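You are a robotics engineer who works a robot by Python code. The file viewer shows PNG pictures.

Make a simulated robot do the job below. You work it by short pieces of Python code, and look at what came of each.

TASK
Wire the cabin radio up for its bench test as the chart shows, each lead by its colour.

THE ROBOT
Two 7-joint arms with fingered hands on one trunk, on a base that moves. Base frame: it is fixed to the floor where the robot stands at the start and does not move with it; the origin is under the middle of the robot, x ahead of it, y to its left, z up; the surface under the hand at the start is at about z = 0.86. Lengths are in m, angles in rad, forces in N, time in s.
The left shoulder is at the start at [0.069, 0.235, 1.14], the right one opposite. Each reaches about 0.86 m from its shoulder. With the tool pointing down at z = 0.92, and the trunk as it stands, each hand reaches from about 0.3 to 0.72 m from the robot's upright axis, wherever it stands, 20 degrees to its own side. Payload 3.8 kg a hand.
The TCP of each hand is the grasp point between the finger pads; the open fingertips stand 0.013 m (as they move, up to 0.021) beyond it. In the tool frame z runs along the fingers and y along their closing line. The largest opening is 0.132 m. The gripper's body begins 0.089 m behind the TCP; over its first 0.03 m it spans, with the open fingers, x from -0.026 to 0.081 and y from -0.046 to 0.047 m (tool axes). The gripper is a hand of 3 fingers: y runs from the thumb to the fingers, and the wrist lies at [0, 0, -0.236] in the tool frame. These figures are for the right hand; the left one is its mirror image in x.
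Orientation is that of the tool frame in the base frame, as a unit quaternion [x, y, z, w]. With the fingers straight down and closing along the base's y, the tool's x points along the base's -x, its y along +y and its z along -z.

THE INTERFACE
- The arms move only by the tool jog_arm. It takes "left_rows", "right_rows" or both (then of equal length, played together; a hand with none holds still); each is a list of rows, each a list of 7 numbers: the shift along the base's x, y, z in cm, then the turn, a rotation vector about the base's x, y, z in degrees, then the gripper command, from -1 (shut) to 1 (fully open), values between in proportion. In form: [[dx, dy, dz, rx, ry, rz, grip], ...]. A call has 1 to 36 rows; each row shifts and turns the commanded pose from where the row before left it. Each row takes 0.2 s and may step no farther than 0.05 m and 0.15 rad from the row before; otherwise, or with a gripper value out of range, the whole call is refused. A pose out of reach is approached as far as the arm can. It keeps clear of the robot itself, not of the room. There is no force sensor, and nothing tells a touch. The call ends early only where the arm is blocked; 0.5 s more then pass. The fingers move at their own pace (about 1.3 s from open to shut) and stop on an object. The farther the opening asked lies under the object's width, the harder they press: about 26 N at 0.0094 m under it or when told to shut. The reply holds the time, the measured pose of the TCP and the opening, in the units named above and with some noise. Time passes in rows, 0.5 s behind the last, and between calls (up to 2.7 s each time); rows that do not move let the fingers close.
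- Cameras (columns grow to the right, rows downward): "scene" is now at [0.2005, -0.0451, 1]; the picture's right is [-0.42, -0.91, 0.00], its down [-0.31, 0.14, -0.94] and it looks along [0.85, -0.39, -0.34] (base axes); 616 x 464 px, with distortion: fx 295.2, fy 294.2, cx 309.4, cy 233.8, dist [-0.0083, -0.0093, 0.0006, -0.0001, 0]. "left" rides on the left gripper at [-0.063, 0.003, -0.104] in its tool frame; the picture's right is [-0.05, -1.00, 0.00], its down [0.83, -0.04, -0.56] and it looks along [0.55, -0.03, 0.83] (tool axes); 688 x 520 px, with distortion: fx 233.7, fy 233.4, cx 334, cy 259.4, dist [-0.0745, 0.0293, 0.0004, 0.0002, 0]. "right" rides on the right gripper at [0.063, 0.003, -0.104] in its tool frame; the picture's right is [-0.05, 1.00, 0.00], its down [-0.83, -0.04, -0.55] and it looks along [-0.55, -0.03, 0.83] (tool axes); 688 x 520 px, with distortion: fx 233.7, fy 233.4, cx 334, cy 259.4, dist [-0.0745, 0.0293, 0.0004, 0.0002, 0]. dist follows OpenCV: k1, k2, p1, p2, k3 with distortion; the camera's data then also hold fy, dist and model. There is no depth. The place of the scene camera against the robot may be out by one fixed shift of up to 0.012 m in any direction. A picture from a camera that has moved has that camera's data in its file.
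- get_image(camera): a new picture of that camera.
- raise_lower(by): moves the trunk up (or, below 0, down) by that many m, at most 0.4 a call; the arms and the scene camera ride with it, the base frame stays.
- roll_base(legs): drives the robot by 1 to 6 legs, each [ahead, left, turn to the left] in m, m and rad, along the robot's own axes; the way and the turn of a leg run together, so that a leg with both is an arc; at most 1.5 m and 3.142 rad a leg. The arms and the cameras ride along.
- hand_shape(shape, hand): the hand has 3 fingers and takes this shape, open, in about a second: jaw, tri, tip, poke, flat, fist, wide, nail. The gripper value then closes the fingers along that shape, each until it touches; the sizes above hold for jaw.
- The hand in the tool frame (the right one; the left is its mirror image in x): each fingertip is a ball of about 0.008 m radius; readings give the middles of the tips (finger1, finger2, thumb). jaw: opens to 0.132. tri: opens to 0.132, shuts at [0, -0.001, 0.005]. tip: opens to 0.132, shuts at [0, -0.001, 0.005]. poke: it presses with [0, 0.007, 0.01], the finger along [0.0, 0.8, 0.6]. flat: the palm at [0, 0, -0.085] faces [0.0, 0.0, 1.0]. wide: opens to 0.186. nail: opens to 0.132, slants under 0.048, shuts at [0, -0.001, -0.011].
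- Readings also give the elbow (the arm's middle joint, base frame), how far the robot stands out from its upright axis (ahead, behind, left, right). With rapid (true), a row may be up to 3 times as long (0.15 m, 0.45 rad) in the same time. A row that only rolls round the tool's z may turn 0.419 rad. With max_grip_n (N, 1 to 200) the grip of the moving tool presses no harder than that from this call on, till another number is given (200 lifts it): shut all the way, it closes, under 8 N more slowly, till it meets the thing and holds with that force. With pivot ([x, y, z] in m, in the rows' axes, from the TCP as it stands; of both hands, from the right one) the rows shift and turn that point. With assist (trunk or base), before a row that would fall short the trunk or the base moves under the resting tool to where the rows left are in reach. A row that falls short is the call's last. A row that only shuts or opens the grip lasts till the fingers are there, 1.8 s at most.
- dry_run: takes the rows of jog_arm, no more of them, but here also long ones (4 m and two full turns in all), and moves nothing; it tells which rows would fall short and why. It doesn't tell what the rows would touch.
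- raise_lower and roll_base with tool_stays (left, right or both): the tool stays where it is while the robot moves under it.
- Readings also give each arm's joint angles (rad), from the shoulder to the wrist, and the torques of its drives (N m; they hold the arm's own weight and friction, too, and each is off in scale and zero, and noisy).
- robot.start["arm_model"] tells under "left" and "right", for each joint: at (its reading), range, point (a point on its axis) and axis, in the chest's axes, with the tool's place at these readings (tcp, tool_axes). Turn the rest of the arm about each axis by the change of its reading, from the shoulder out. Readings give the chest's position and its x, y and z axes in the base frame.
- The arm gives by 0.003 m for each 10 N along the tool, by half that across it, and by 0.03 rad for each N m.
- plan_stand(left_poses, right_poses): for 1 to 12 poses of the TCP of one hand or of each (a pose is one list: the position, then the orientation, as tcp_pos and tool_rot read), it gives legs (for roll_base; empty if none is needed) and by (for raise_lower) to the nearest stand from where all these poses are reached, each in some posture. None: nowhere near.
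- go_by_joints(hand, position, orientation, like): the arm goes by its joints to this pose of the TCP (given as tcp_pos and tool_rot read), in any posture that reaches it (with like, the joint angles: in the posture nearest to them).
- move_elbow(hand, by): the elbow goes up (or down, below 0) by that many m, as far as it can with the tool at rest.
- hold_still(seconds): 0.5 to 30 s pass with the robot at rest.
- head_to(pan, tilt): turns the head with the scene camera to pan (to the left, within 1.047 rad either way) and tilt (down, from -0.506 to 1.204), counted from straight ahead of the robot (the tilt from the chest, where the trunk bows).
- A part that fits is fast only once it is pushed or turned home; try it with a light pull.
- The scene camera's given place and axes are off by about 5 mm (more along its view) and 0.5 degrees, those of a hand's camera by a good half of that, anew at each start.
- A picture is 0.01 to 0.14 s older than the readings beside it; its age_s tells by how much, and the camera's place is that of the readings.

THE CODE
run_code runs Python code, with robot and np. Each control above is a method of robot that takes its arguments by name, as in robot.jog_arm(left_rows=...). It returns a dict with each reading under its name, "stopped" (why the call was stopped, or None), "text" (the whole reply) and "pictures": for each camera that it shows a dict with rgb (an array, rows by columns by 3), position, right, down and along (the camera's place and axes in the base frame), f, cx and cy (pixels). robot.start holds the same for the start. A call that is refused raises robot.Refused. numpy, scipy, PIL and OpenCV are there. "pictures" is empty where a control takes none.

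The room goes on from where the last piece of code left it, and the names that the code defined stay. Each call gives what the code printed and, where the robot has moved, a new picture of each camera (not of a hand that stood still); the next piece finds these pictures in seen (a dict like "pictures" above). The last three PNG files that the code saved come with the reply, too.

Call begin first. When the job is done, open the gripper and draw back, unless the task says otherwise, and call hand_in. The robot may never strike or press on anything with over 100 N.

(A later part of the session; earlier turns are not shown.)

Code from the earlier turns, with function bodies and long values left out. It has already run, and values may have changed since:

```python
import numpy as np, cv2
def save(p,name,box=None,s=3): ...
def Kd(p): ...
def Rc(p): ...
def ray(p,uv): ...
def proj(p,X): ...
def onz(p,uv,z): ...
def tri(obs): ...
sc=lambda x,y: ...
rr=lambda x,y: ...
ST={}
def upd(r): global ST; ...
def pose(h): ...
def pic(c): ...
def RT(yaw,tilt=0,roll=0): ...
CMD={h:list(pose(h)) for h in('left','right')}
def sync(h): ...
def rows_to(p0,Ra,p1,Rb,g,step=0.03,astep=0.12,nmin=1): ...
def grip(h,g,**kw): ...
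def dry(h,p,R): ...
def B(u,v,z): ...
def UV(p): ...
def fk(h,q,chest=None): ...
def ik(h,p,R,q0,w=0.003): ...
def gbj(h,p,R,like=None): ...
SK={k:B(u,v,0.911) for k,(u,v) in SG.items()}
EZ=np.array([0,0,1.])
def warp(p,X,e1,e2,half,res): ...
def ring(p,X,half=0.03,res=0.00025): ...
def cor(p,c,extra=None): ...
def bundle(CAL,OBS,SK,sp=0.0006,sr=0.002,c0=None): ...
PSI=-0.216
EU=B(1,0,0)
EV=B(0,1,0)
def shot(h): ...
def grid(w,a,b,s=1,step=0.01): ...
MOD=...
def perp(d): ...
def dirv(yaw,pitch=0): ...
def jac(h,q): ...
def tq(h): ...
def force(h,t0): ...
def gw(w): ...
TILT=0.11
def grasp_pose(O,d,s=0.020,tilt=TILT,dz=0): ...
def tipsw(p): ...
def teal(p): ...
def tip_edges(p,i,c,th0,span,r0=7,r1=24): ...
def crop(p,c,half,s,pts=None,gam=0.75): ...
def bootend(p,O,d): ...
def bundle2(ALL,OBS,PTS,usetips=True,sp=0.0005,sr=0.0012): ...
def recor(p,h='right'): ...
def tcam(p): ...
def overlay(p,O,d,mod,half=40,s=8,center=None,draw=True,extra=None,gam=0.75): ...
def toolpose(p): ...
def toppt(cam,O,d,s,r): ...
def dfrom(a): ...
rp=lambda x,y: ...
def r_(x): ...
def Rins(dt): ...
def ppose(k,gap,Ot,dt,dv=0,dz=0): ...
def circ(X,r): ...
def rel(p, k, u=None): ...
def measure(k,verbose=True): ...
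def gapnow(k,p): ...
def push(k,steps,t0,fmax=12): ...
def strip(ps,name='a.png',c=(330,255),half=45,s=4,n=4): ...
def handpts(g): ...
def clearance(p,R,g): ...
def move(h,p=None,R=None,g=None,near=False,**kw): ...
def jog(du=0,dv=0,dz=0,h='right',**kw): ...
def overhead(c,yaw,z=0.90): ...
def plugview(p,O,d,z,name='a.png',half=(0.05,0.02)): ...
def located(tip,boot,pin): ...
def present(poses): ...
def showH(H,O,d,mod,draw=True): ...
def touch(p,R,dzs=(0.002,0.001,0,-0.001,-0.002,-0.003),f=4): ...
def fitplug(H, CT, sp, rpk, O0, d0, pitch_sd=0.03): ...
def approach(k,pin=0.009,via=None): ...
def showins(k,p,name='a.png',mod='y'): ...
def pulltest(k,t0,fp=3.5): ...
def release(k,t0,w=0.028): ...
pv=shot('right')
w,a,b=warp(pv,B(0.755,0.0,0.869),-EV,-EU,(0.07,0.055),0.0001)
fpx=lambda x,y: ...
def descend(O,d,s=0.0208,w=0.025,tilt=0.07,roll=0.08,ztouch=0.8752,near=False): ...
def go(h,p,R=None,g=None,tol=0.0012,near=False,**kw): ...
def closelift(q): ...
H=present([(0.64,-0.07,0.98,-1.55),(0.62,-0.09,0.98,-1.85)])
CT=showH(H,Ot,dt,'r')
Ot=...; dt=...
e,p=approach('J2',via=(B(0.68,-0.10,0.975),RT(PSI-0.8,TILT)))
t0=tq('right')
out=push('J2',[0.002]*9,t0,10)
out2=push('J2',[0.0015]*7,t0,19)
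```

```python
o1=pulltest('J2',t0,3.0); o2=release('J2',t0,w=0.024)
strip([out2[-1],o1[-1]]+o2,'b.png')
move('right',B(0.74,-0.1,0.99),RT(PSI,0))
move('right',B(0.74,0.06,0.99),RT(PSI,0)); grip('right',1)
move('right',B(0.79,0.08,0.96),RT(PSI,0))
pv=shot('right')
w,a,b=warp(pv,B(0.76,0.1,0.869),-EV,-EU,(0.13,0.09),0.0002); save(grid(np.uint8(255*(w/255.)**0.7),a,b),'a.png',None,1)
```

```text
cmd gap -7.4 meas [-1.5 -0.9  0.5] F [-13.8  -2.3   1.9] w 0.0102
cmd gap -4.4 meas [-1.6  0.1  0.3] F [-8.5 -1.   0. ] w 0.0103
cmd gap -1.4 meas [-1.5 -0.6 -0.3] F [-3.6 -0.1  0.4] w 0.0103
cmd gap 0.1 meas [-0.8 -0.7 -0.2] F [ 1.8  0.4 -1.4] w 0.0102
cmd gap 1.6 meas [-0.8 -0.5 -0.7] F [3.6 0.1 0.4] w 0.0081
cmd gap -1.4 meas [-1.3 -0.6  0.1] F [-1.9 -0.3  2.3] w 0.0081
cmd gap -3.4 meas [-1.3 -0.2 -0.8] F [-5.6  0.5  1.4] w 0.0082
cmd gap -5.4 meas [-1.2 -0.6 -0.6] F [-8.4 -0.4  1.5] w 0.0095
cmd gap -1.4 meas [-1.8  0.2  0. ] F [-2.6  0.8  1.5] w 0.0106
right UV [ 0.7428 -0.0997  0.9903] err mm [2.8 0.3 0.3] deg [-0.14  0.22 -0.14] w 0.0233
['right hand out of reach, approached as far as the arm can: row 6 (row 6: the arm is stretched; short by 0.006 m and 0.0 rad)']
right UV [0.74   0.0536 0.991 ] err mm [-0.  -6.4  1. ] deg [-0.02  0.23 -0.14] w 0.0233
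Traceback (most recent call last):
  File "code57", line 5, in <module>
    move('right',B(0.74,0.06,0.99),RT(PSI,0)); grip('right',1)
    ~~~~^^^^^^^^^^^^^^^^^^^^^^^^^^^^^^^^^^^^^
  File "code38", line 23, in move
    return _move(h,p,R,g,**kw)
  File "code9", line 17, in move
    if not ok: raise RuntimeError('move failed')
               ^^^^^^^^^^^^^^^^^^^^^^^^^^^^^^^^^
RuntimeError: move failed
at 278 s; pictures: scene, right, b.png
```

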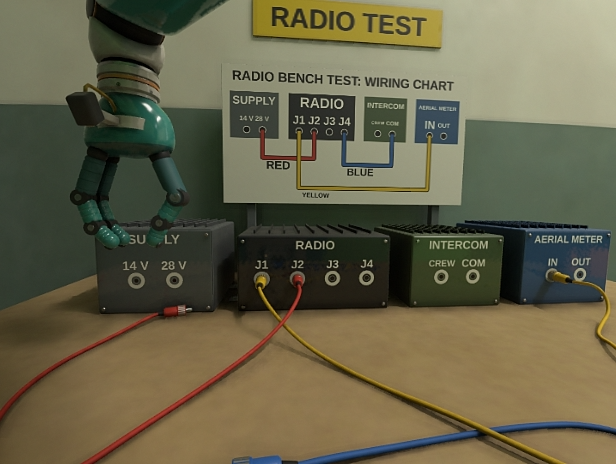

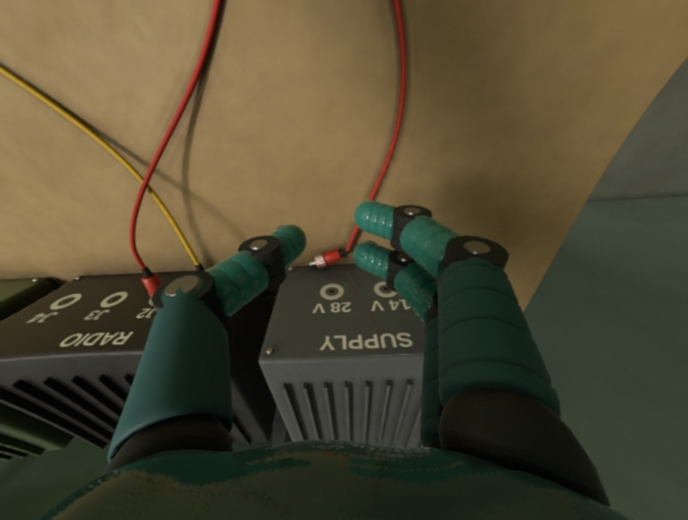

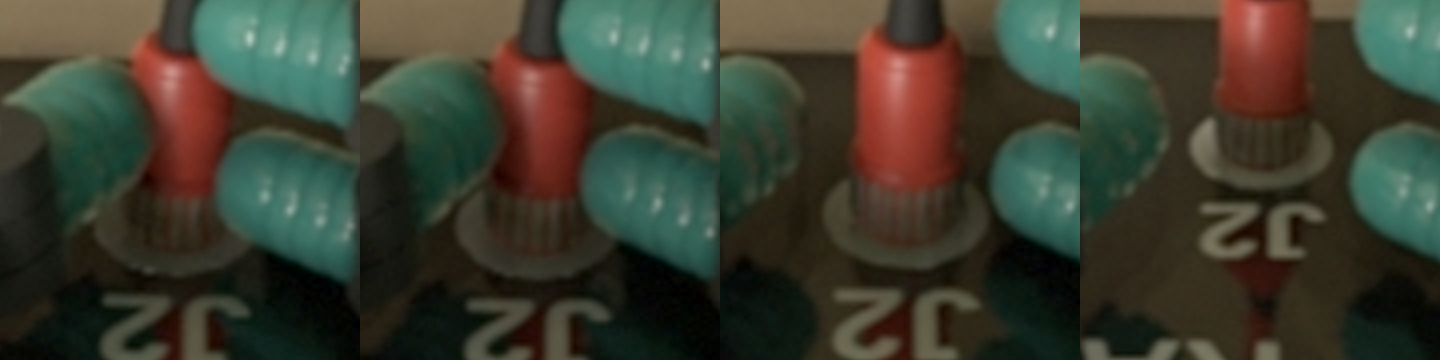

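```python
move('right',B(0.68,-0.10,1.0),RT(PSI,0))
r=upd(robot.roll_base(legs=[[0.0,0.14,0]])); sync('left');sync('right')
print(UV([*ST['robot x, y, heading'][:2],0]),ST['robot x, y, heading'],UV(pose('right')[0]))
grip('right',1); move('right',nmin=3,quiet=True)
RB=UV([*ST['robot x, y, heading'][:2],0])
def clearance(p,R,g):
    H=handpts(g); W=np.array([UV(p+R.apply(x[:3])) for x in H])
    du=0.8405-W[:,0]; dz=W[:,2]-1.0
    box=np.where((du>0)&(dz>0),np.hypot(du,dz),np.maximum(du,dz))-H[:,3]
    rb=UV([*ST['robot x, y, heading'][:2],0])
    head=np.linalg.norm(W-np.array([rb[0]+0.16,rb[1],1.03]),axis=1)-0.08-H[:,3]
    return box.min(),(W[:,2]-H[:,3]-0.862).min(),head.min()
def checksock(p,keys):
    for k in keys:
        cc=(SK[k]-p['position'])@Rc(p)
        if cc[2]<0.05: continue
        o=ring(p,SK[k],half=0.035)
        if o is not None: print(k,np.round(UV(o[1]-SK[k])*1000,1),round(o[2],4),round(o[3],5))
go('right',B(0.74,0.08,0.95),RT(PSI,0.05))
pv=shot('right'); ps=shot('scene'); checksock(pv,['14','28','J3']); print('scene'); checksock(ps,['14','28','J3','J4','CREW','COM'])
w,a,b=warp(pv,B(0.74,0.1,0.865),-EV,-EU,(0.13,0.11),0.0002); save(grid(np.uint8(255*(w/255.)**0.7),a,b),'a.png',None,1)
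```

```text
right UV [ 0.6801 -0.1001  1.0005] err mm [ 0.1 -0.1  0.5] deg [ 0.25 -0.2  -0.03] w 0.0238
[0.19   0.0403 0.    ] [0.1942, -0.0014, -0.2] [0.6777 0.0381 0.9994]
w 0.1317 [[0.0113, 0.0741, 0.0046], [-0.0117, 0.0738, 0.0045], [0.0005, -0.0748, 0.0032]]
right UV [0.741  0.0811 0.9503] err mm [1.  1.1 0.3] deg [-0.14 -0.03 -0.14] w 0.1317
14 [-0.   0.1  0.2] 0.0122 8e-05
28 [ 0.  -0.2  0. ] 0.0123 9e-05
J3 [ 0.  -0.5 -0.1] 0.0124 0.00022
scene
14 [-0.  -0.2  0.1] 0.0121 0.00012
28 [ 0.  -0.4  0.1] 0.012 0.00013
J3 [ 0.   0.1 -0.3] 0.012 0.00011
J4 [-0.  -0.2 -0.3] 0.012 0.00011
CREW [-0.   0.1 -0.3] 0.012 0.00015
COM [ 0.  -0.1 -0.4] 0.012 0.00013
at 286 s; pictures: scene, right, left, a.png
```

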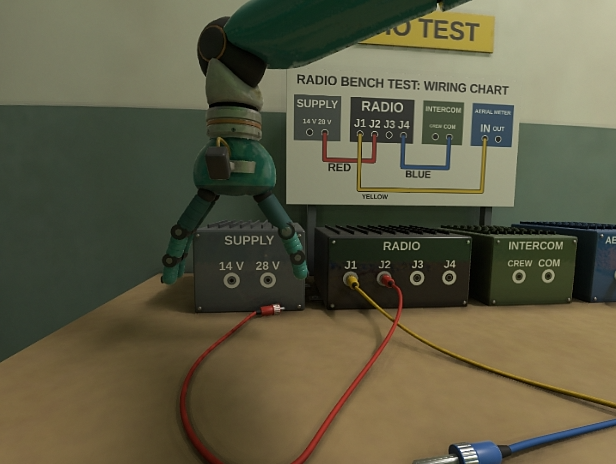

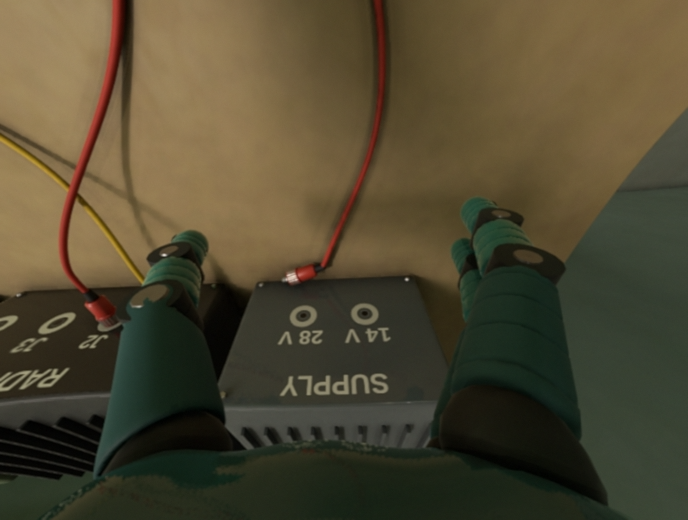

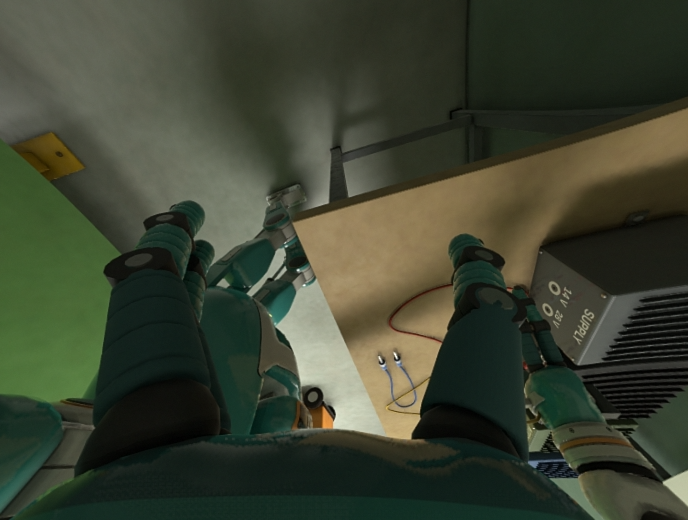

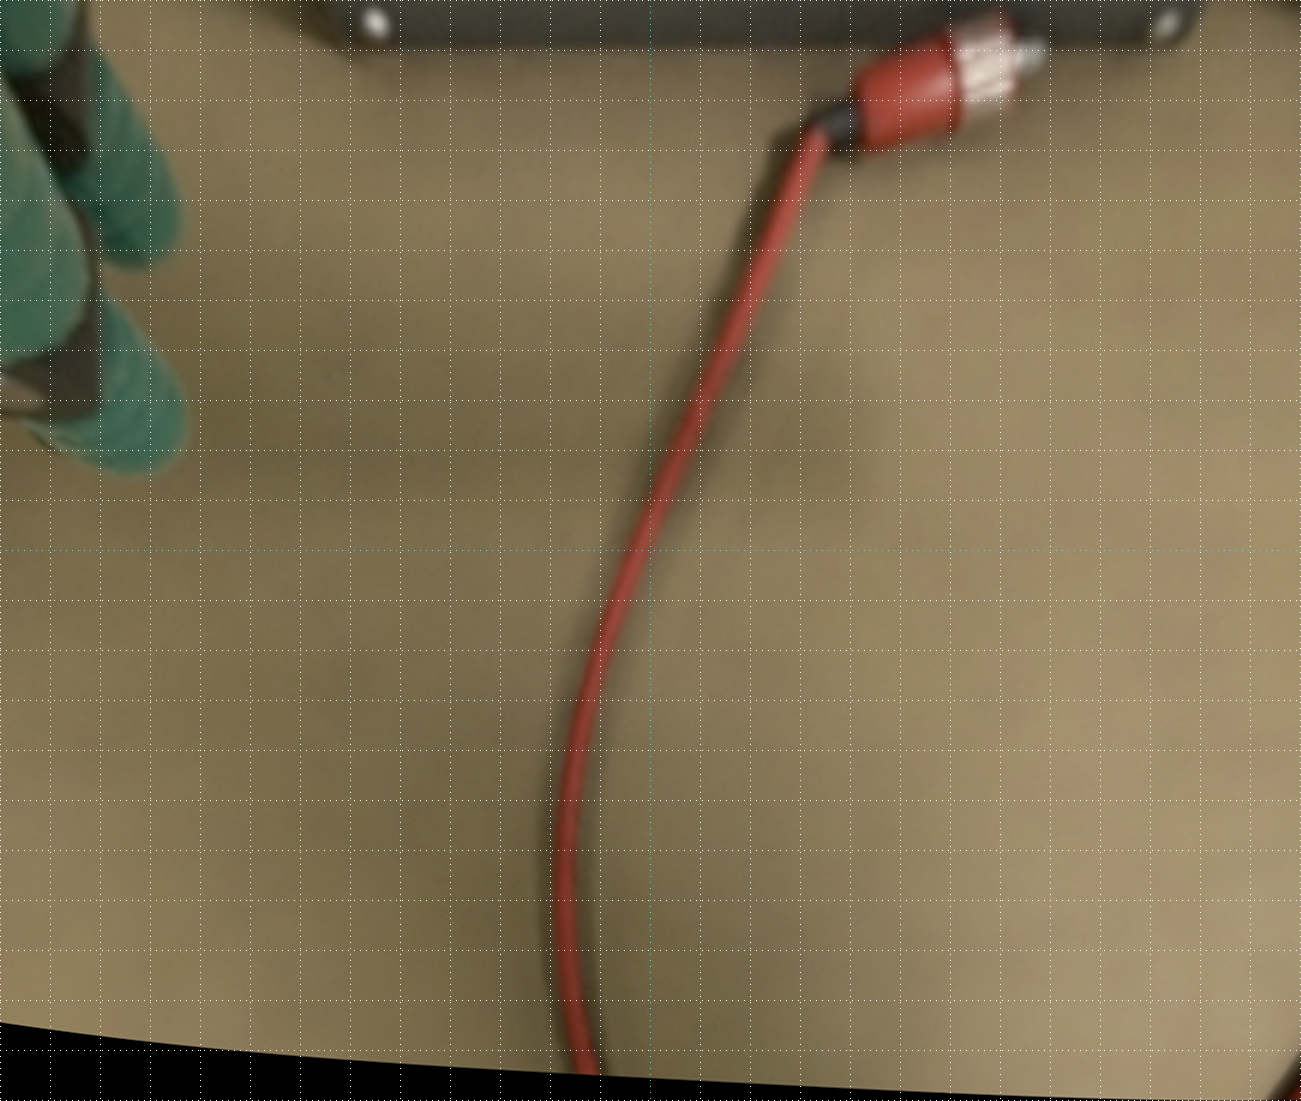

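```python
dc=dirv(PSI-np.radians(21)); C=B(0.765,0.0925,0.8645)
Rg=RT(PSI-np.radians(21),0.0,0.06); pg=C.copy(); pg[2]=0.8752
move('right',pg+EZ*0.06,Rg,quiet=True); grip('right',gw(0.02)); move('right',nmin=4,quiet=True)
go('right',pg+EZ*0.02,Rg); move('right',pg+EZ*0.004,Rg,near=True,quiet=True,step=0.008)
q=touch(pg,Rg,f=3)
grip('right',-1,near=True); g0=shot('right')
move('right',CMD['right'][0]-dc*0.02+EZ*0.002,near=True,step=0.005); g1=shot('right')
save(np.hstack([crop(x,(330,260),80,3) for x in(q,g0,g1)]),'b.png',None,1)
```

```text
w 0.0198 [[0.0119, 0.0169, 0.005], [-0.0122, 0.018, 0.005], [-0.0003, -0.0191, 0.0039]]
right UV [0.7648 0.0919 0.8963] err mm [-0.2 -0.6  1.1] deg [0.03 0.06 0.13] w 0.0202
0.002 [-1.5  0.6  2.9] [ 0.2  0.1 -0.7] 0.0202 [0.0045 0.005  0.0039]
0.001 [-0.5  1.1  0.9] [ 0.2  0.1 -0.5] 0.0202 [0.0045 0.005  0.0039]
0 [-1.   0.2  0.9] [ 0.5  0.2 -0.6] 0.0203 [0.0045 0.005  0.0039]
-0.001 [-0.4  0.1 -0.1] [0.2 0.1 0.7] 0.0201 [0.0045 0.005  0.0039]
-0.002 [-0.4 -0.1 -0.3] [-0.9 -1.   4.5] 0.0202 [0.0045 0.005  0.0039]
w 0.0 [[0.012, 0.0035, 0.0068], [-0.0122, 0.0042, 0.0061], [-0.0002, -0.009, 0.0044]]
right UV [0.7462 0.1002 0.8753] err mm [-0.2  0.6  0.1] deg [0.03 0.06 0.13] w 0.0
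at 299 s; pictures: scene, right, b.png
```

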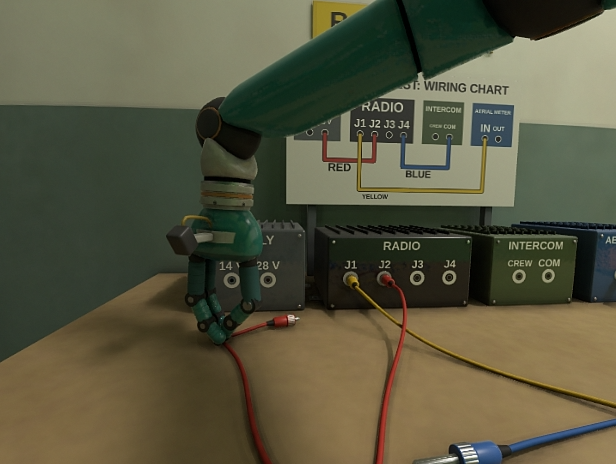

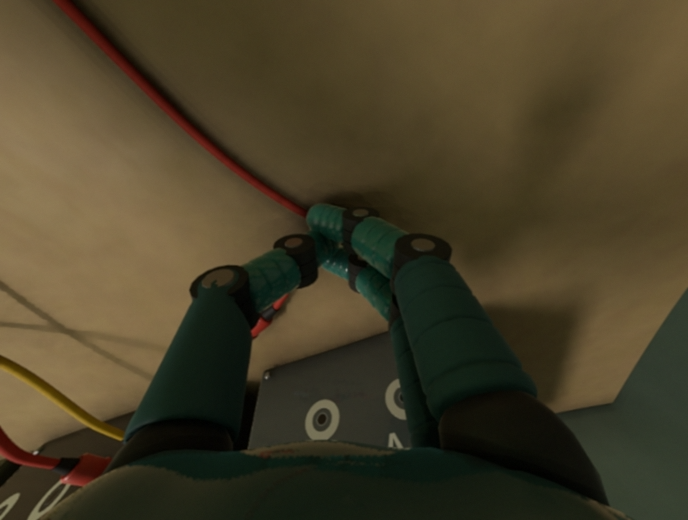

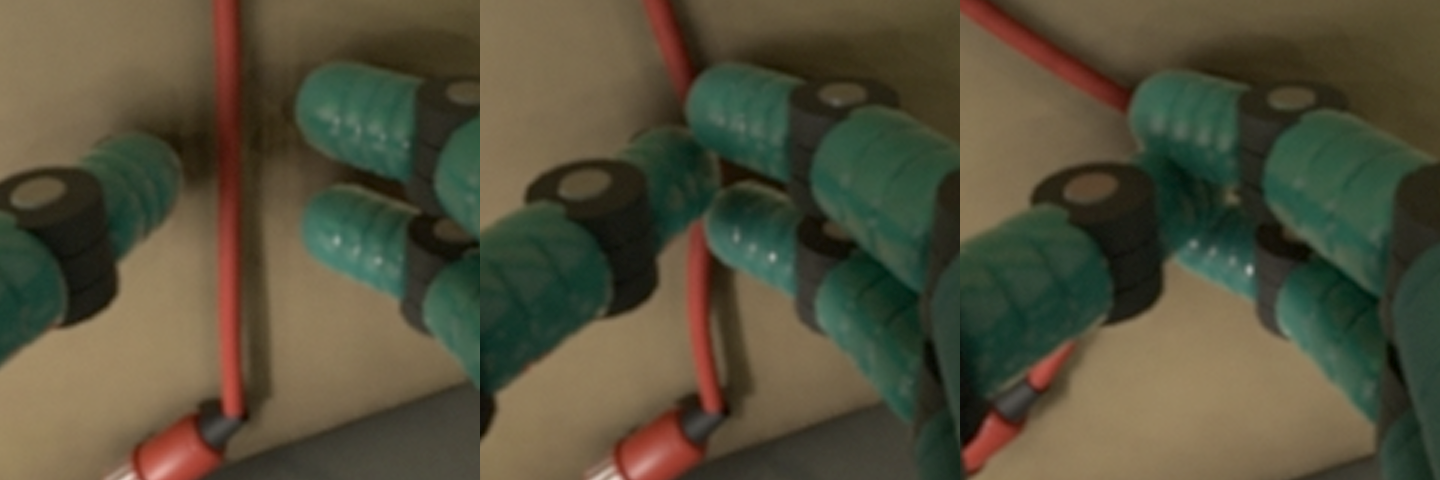

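```python
jog(-0.04,0.008,0,step=0.006)
grip('right',gw(0.03),near=True); move('right',nmin=3,near=True,quiet=True)
jog(0,0,0.06,step=0.012); grip('right',1)
go('right',B(0.765,0.05,0.93),RT(PSI-0.3,0.0))
pv=shot('right')
w,a,b=warp(pv,B(0.74,0.06,0.869),-EV,-EU,(0.07,0.055),0.0001); save(grid(np.uint8(255*(w/255.)**0.7),a,b),'a.png',None,1)
```

```text
w 0.0305 [[0.0118, 0.0212, 0.0048], [-0.012, 0.0225, 0.0049], [-0.0005, -0.0245, 0.0034]]
w 0.1316 [[0.0119, 0.0744, 0.0057], [-0.0122, 0.074, 0.0051], [0.0006, -0.0758, 0.0042]]
right UV [0.7654 0.0501 0.9302] err mm [0.4 0.1 0.2] deg [ 0.13  0.34 -0.09] w 0.1316
at 306 s; pictures: scene, right, a.png
```

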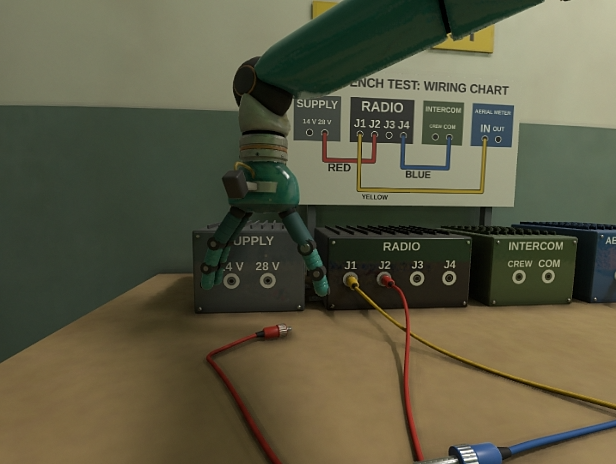

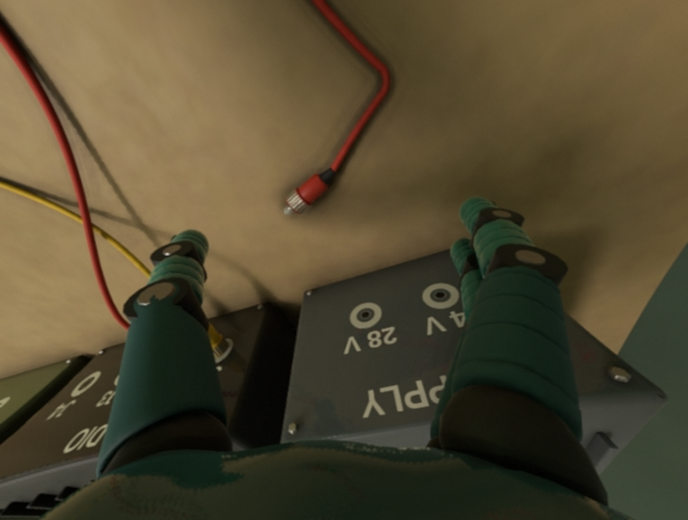

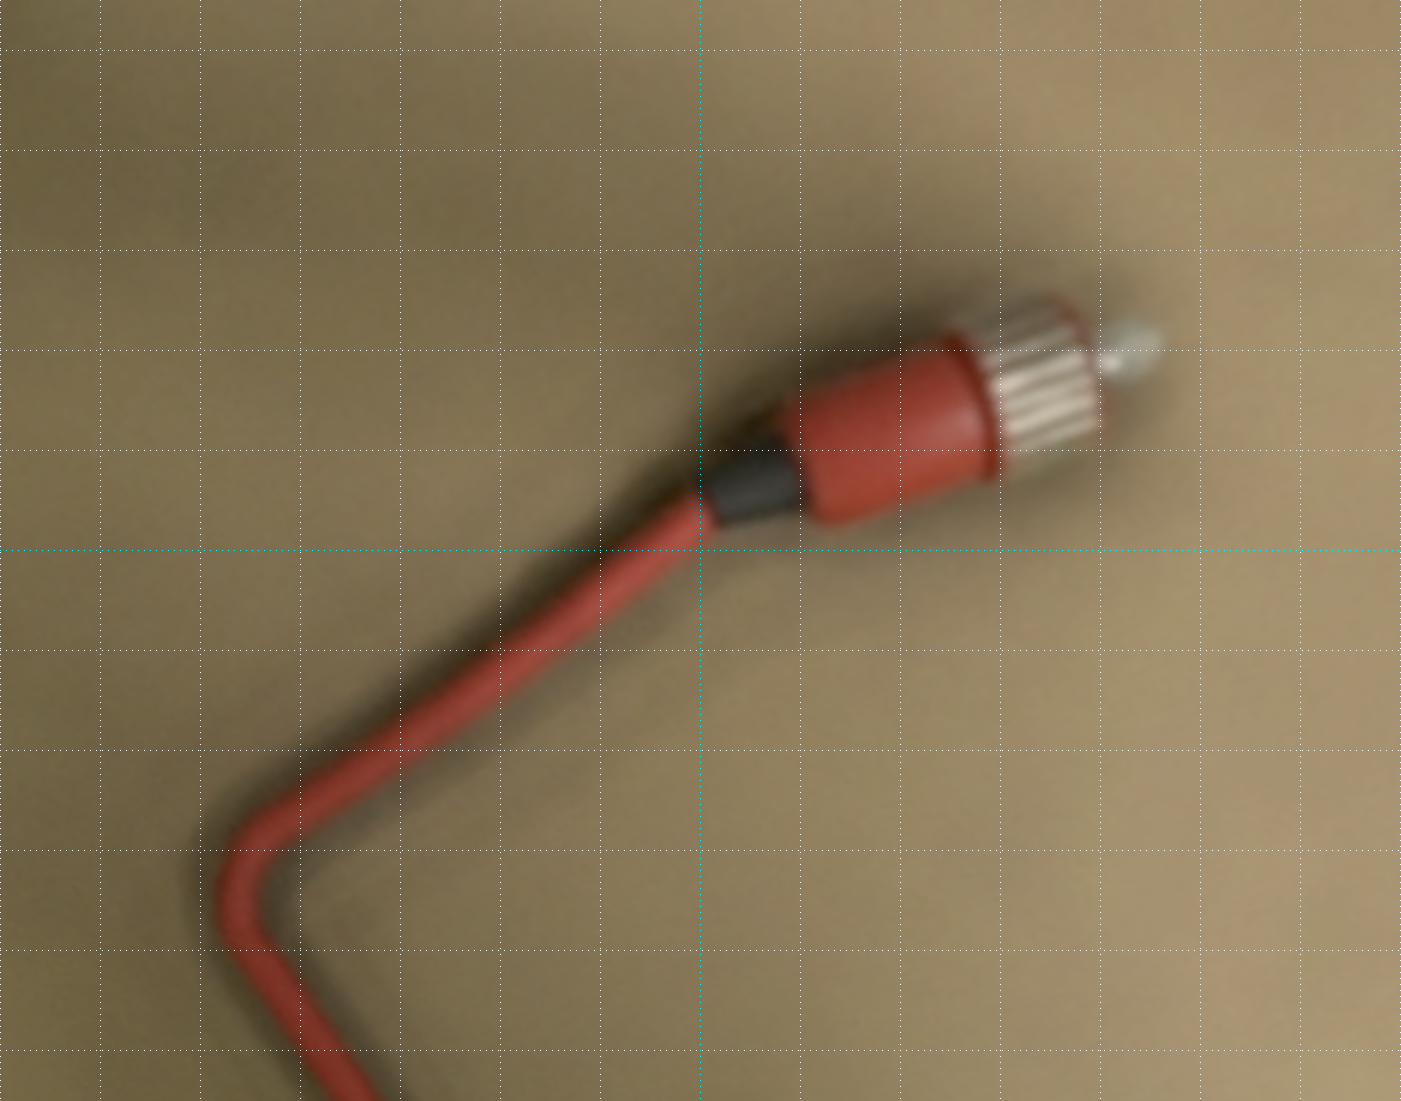

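```python
fpx=lambda x,y:B(0.74-(y-550)*1e-4,0.06-(x-700)*1e-4,0.869)
O,d=located((1165,340),(708,505),0.009)
move('right',B(0.73,0.05,0.95),g=gw(0.03)); move('right',nmin=5,quiet=True)
pg,Rg=descend(O,d,s=0.0212)
q=shot('right')
Opre=Rg.inv().apply(O-pg-EZ*0.004);dpre=Rg.inv().apply(d); print(Opre,dpre)
save(overlay(tcam(q),Opre,dpre,MOD['r'],55,8,center=(330,240)),'a.png',None,1)
```

```text
L 0.048587446938484026 O [0.758  0.0218 0.869 ] yaw -70.14786654585117
right UV [0.7294 0.05   0.9496] err mm [-0.6 -0.  -0.4] deg [-0.11  0.   -0.23] w 0.098
clear (np.float64(0.031199075274360843), np.float64(-0.001489968616218973), np.float64(0.26814683936720596))
w 0.024 [[0.0117, 0.0197, 0.0056], [-0.0125, 0.0199, 0.0047], [0.0001, -0.0193, 0.0039]]
right UV [0.7512 0.0404 0.8974] err mm [ 0.8 -1.4  0.2] deg [-0.17  0.18  0.22] w 0.0235
[-0.0207 -0.0005  0.0117] [-0.9976  0.      0.0699]
at 315 s; pictures: scene, right, a.png
```

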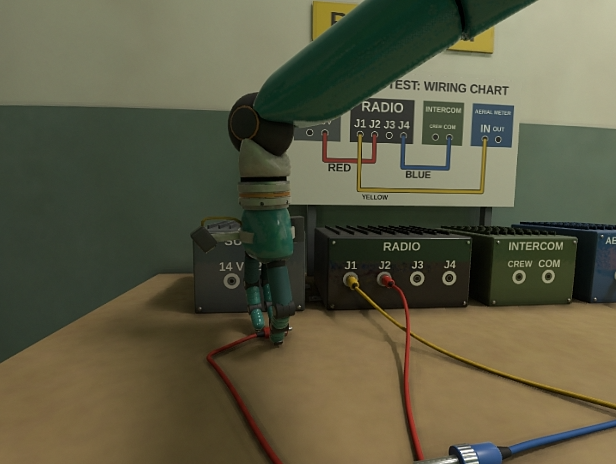

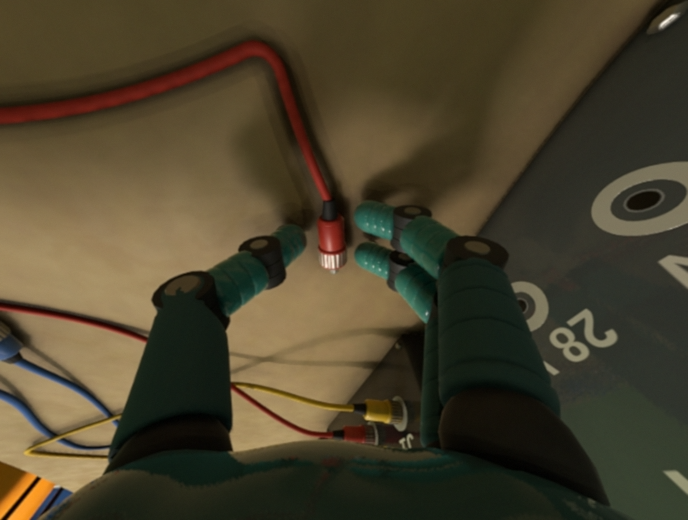

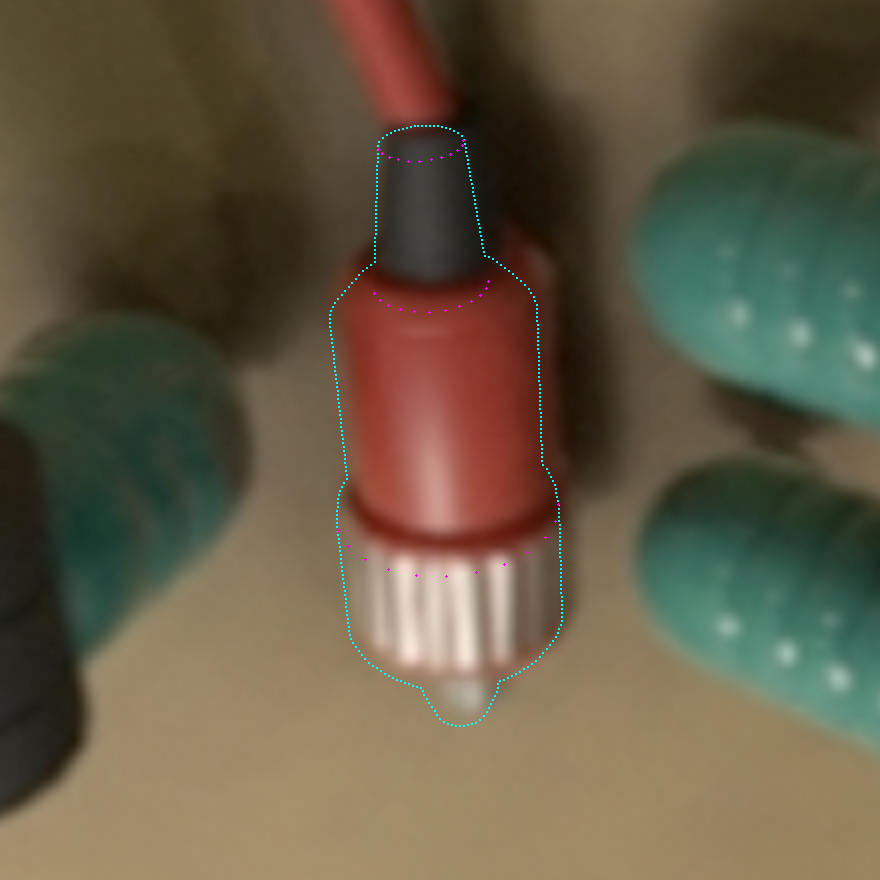

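```python
pg=pg-d*0.0006+np.cross(EZ,d)*0.0006
move('right',pg+EZ*0.004,Rg,near=True,quiet=True)
grip('right',gw(0.019),near=True)
q=touch(pg,Rg); closelift(q)
```

```text
w 0.0191 [[0.0119, 0.0176, 0.0052], [-0.0117, 0.0171, 0.0051], [-0.0006, -0.0173, 0.0048]]
0.002 [ 0.3 -1.9  2.1] [-0.1 -0.1 -0.1] 0.0201 [0.0052 0.005  0.0039]
0.001 [-0.8 -0.6  0.9] [ 0.1  0.1 -1.3] 0.0201 [0.0052 0.005  0.0039]
0 [-0.  -1.3  1.2] [0.1 0.6 0.6] 0.0182 [0.0052 0.005  0.0037]
-0.001 [ 0.1 -2.   0.8] [-1.1  0.9  3.1] 0.0182 [0.0052 0.005  0.0037]
-0.002 [ 0.  -2.   0.5] [-0.9  0.2  3.8] 0.0193 [0.0052 0.005  0.0037]
-0.003 [-0.2 -2.1  0.3] [-0.5 -0.   4.4] 0.0196 [0.0052 0.005  0.0037]
w 0.0128 [[0.0119, 0.0104, 0.0046], [-0.0122, 0.0115, 0.0043], [-0.0008, -0.0128, 0.0021]]
0.0128
0.0127
0.0127 [[0.0119, 0.0104, 0.0046], [-0.0122, 0.0115, 0.0043], [-0.0008, -0.0128, 0.0021]]
at 324 s; pictures: scene, right, b.png
```

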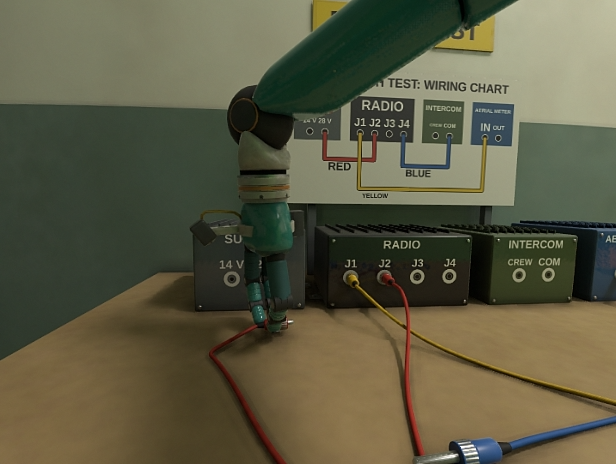

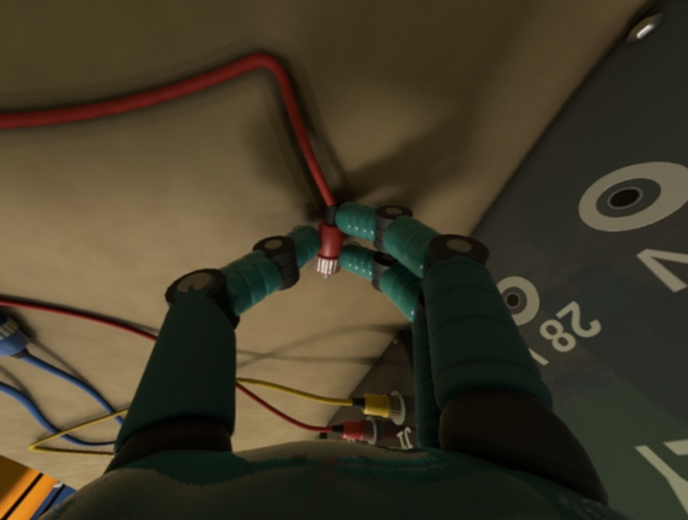

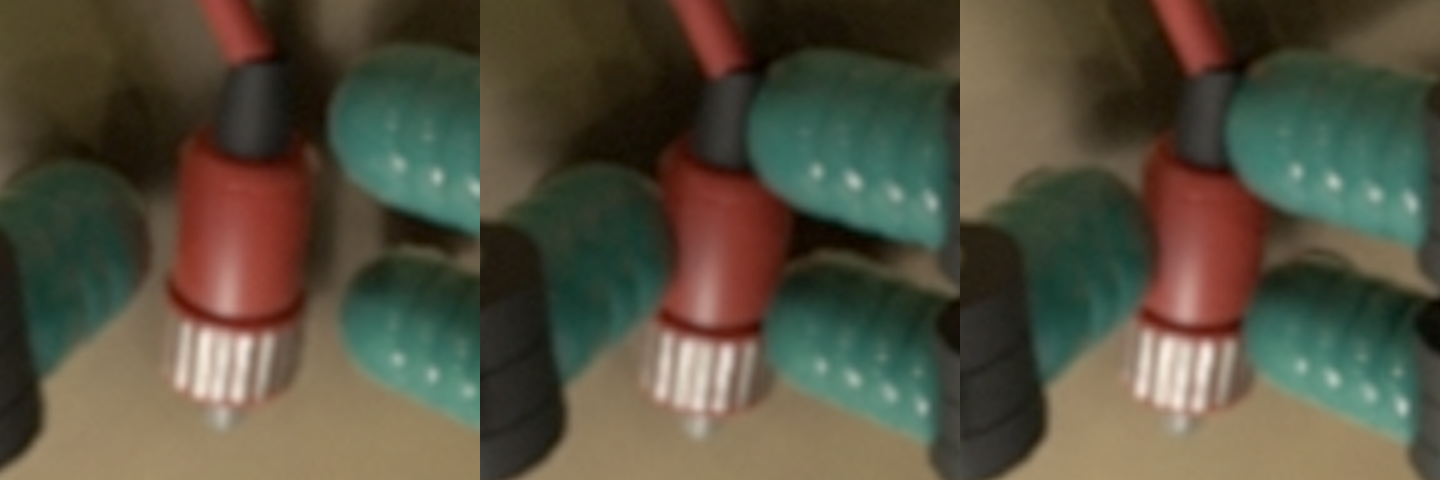

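```python
jog(-0.005,0,0.05,step=0.012); print(ST['right_width']); assert ST['right_width']>0.005
H=present([(0.65,0.065,0.98,-1.45),(0.63,0.05,0.98,-1.72)])
Ot=np.array([-0.0208,-0.0033,0.0082]); dt=dfrom([-0.18,0.06])
CT=showH(H,Ot,dt,'r')
```

```text
0.0127
right UV [0.6507 0.0657 0.9795] err mm [ 0.7  0.7 -0.5] deg [-0.07 -0.23  0.11] w 0.0123
right UV [0.6288 0.0499 0.9794] err mm [-1.2 -0.1 -0.6] deg [ 0.03 -0.02 -0.29] w 0.0123
at 328 s; pictures: scene, right, a.png, b.png
```

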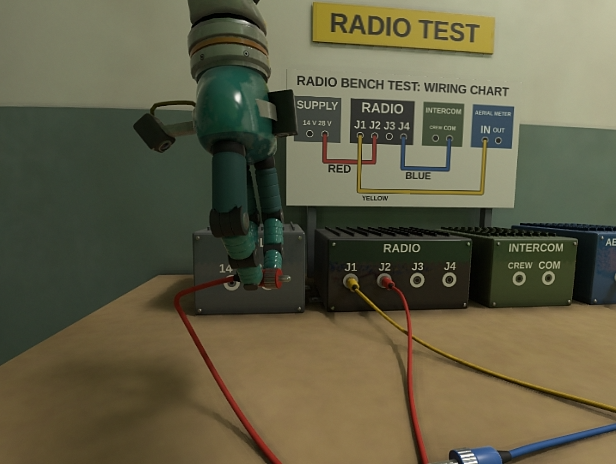

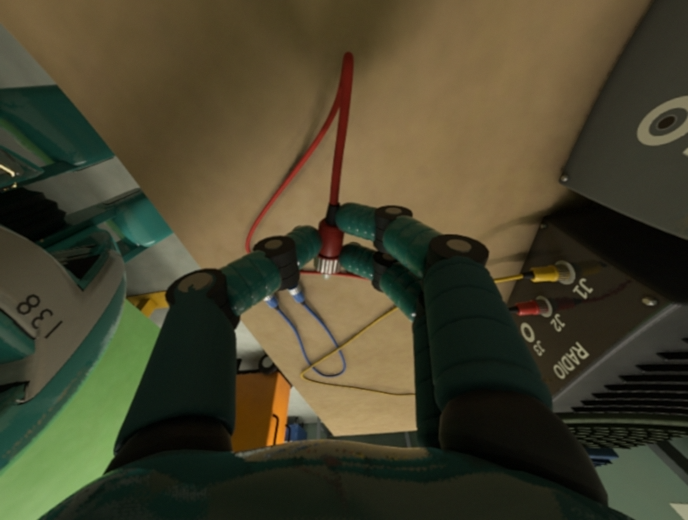

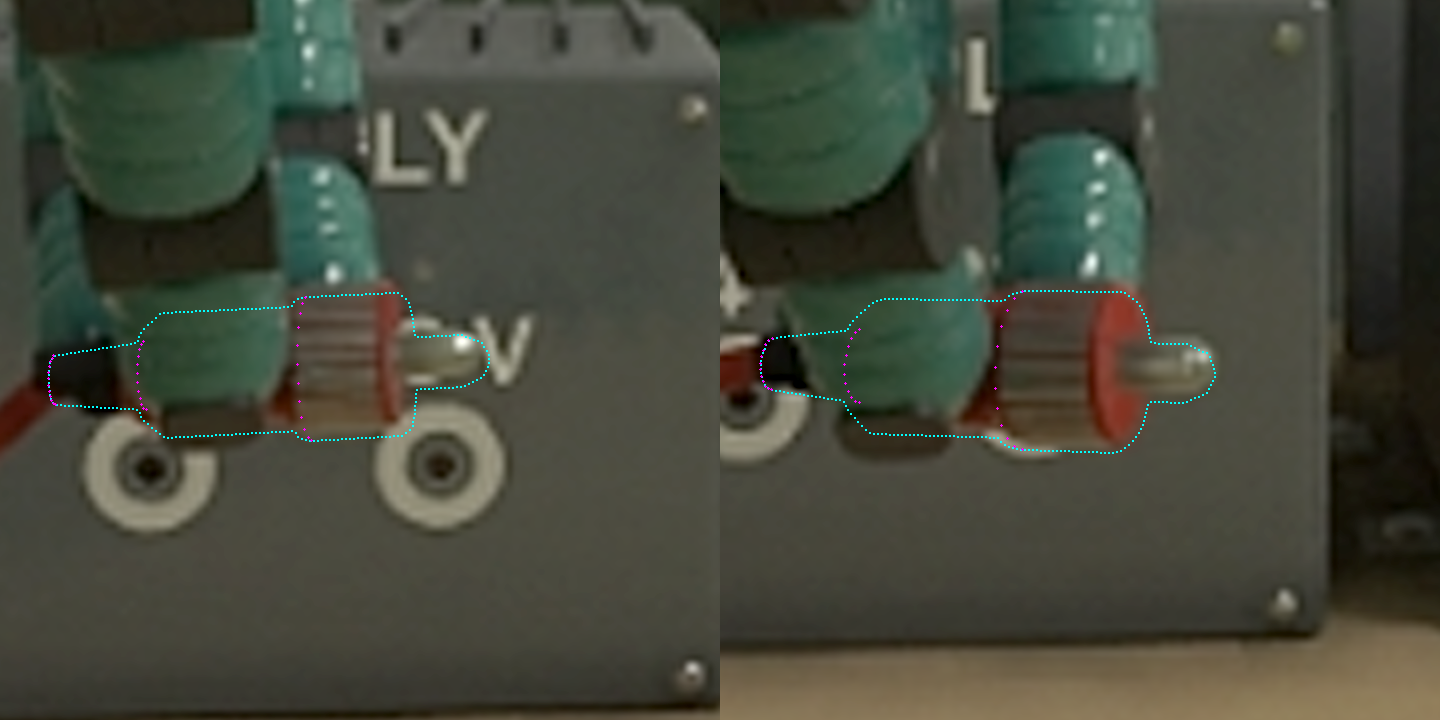

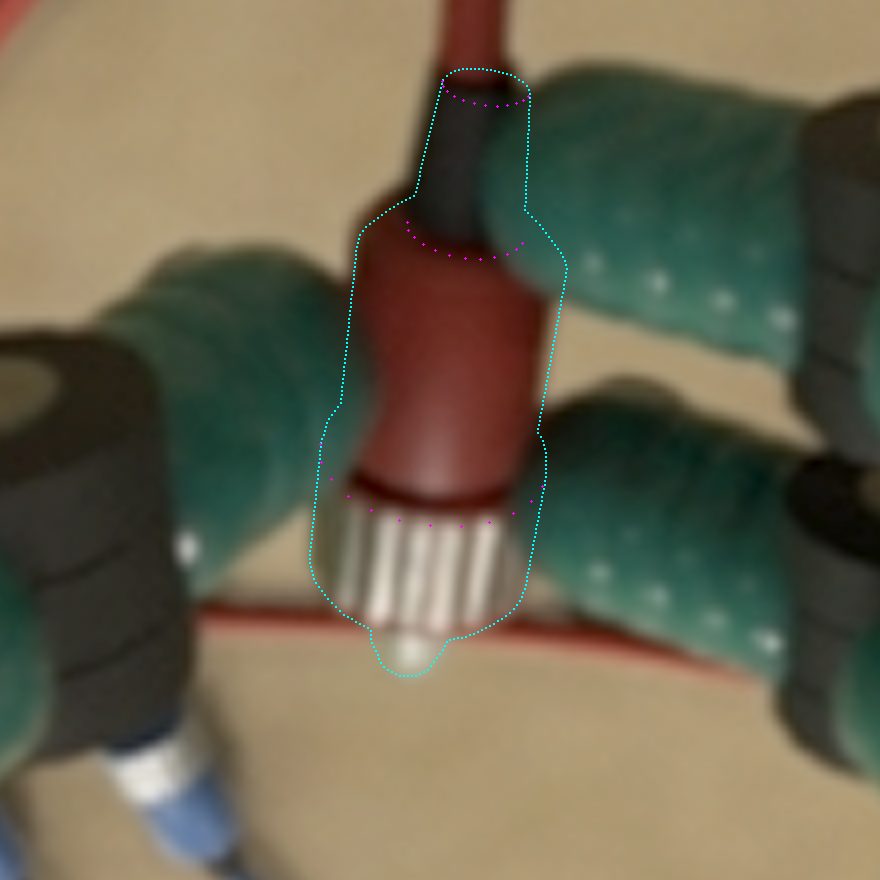

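```python
Ot,dt=fitplug(H,CT,[[(0.0003,0,(392,353)),(-0.006,0,(457,351)),(0.039,0,(45,378))],[(0.0003,0,(397,364)),(-0.006,0,(467,368))]],[(-0.006,0,(410,643)),(0.039,0.00225,(474,88)),(0.0108,0.008,(432,517))],Ot,dt)
e,p=approach('28',via=(B(0.68,0.05,0.975),RT(PSI-0.7,TILT))); showins('28',p,mod='r')
```

```text
fit [-0.0202 -0.0029  0.0073 -0.1554  0.0395] sd [0.0003 0.0002 0.0004 0.0084 0.0083]
[ 1.5  0.3 -1.5 -0.4  0.1  0.3  1.4  0.6 -2.1 -0.9  1.1 -1.6  0.2  0.3
 -1.4  0.8  0.   0.3  0.3 -0.3 -0.6 -0.6 -0.6]
right UV [0.6795 0.0495 0.9749] err mm [-0.5 -0.5 -0.1] deg [ 0.13 -0.12 -0.18] w 0.0122
right UV [0.7193 0.046  0.9591] err mm [-1.7 -3.1 -0.9] deg [ 0.06  0.09 -0.12] w 0.0122
right UV [0.786  0.0493 0.9191] err mm [ 1.   0.1 -0.9] deg [-0.03 -0.04 -0.23] w 0.0118
[2.079, 0.475, -1.688, 1.0, 1.92, -1.349, -0.801]
socket - plug front (u,v,z) mm [33.9 -0.5  1.5] by readings [33.9  0.   0.4] axis [ 1.     -0.0043  0.0001] r 0.0121 w 0.0118
socket - plug front (u,v,z) mm [30.2 -0.3 -1.4] by readings [30.2  1.3 -0.4] axis [ 1.     -0.0033 -0.0008] r 0.0123 w 0.0118
socket - plug front (u,v,z) mm [23.  -0.6 -0.3] by readings [23.  -0.1 -0.7] axis [ 1.     -0.0039 -0.0001] r 0.0122 w 0.0118
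at 339 s; pictures: scene, right, a.png
```

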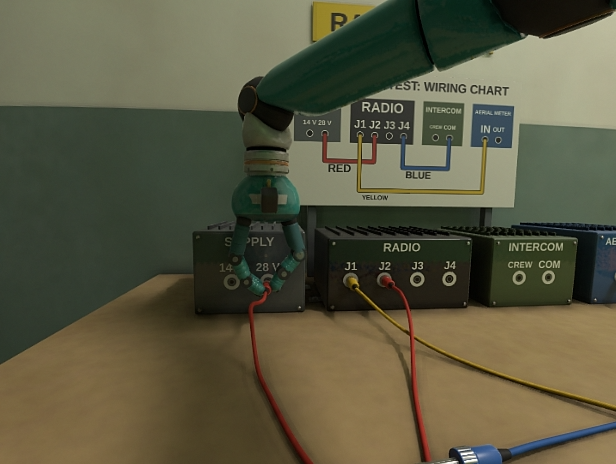

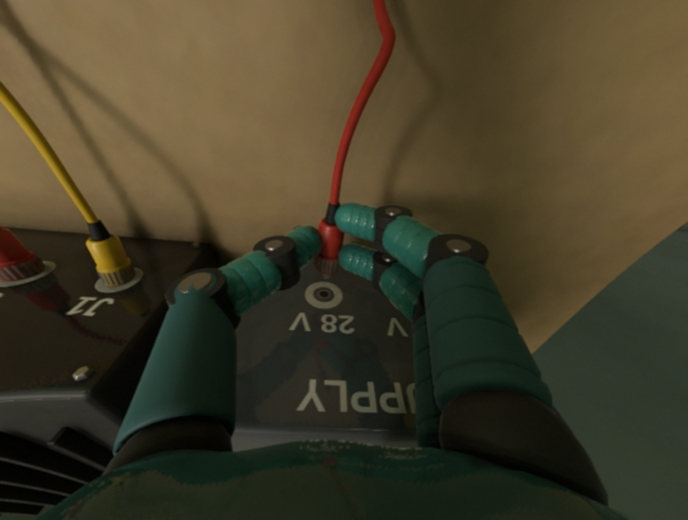

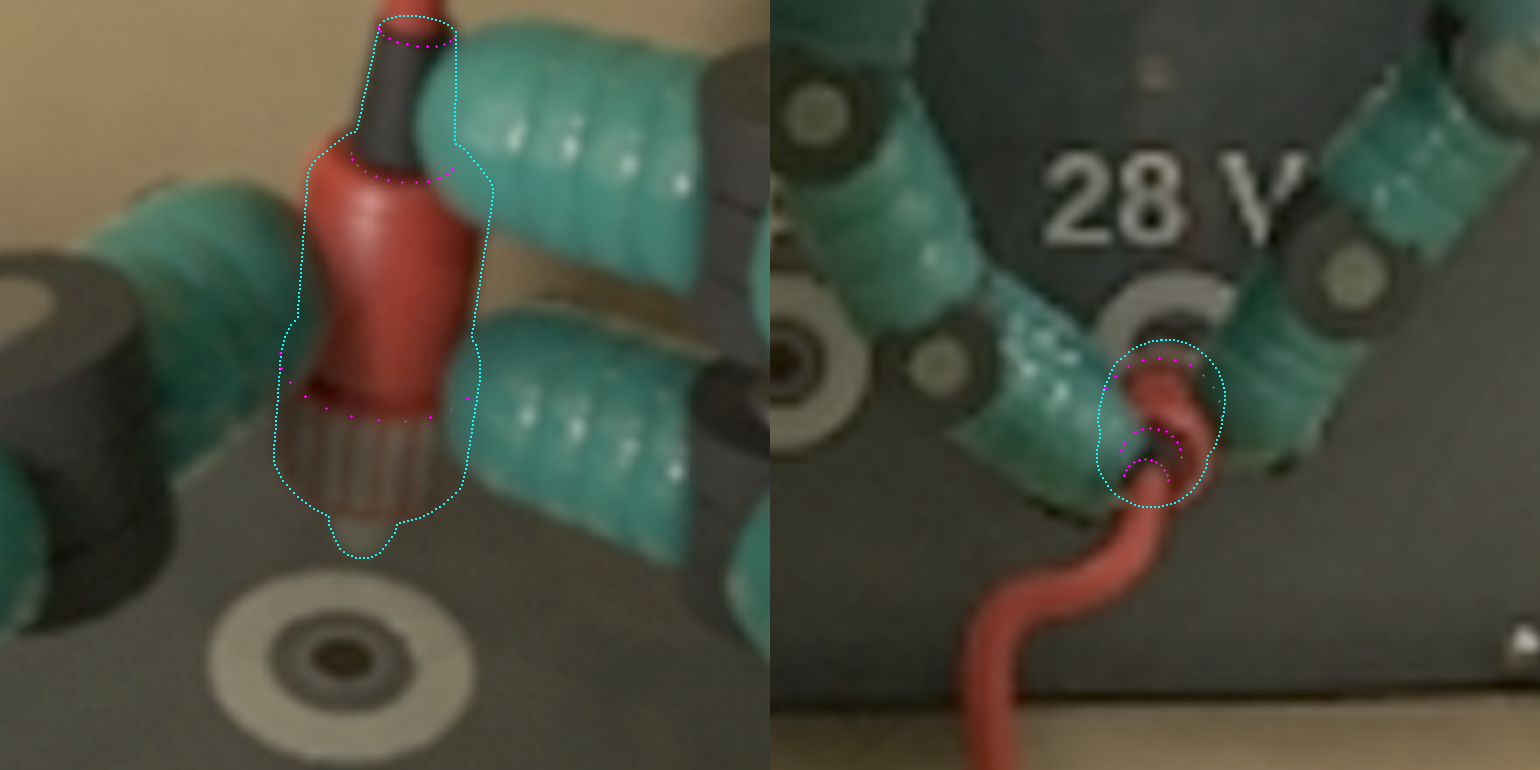

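```python
jog(0.005,-0.0007,-0.0002); jog(0.003); t0=tq('right')
out=push('28',[0.002]*10,t0,10); strip(out[-8:])
```

```text
cmd gap 11.9 meas [12.2  1.  -0.1] F [0.  0.  0.3] w 0.0118
cmd gap 9.9 meas [ 9.  -0.  -0.1] F [0.  0.2 0.3] w 0.0118
cmd gap 7.9 meas [ 8.1  0.8 -1. ] F [-0.8  0.9  1.2] w 0.0118
cmd gap 5.9 meas [6.5 1.1 0.7] F [-2.5  0.9  0.7] w 0.0118
cmd gap 3.9 meas [5.  0.6 0.1] F [-4.1  0.7  0.4] w 0.0124
cmd gap 1.9 meas [ 5.2  0.9 -0.5] F [-6.5  0.1  0.9] w 0.0124
cmd gap -0.1 meas [ 3.6  0.4 -0.7] F [-9.4 -0.   1.9] w 0.0124
cmd gap -2.1 meas [ 1.9 -0.3  0.2] F [-12.5  -1.5   1.7] w 0.0124
at 344 s; pictures: scene, right, a.png
```

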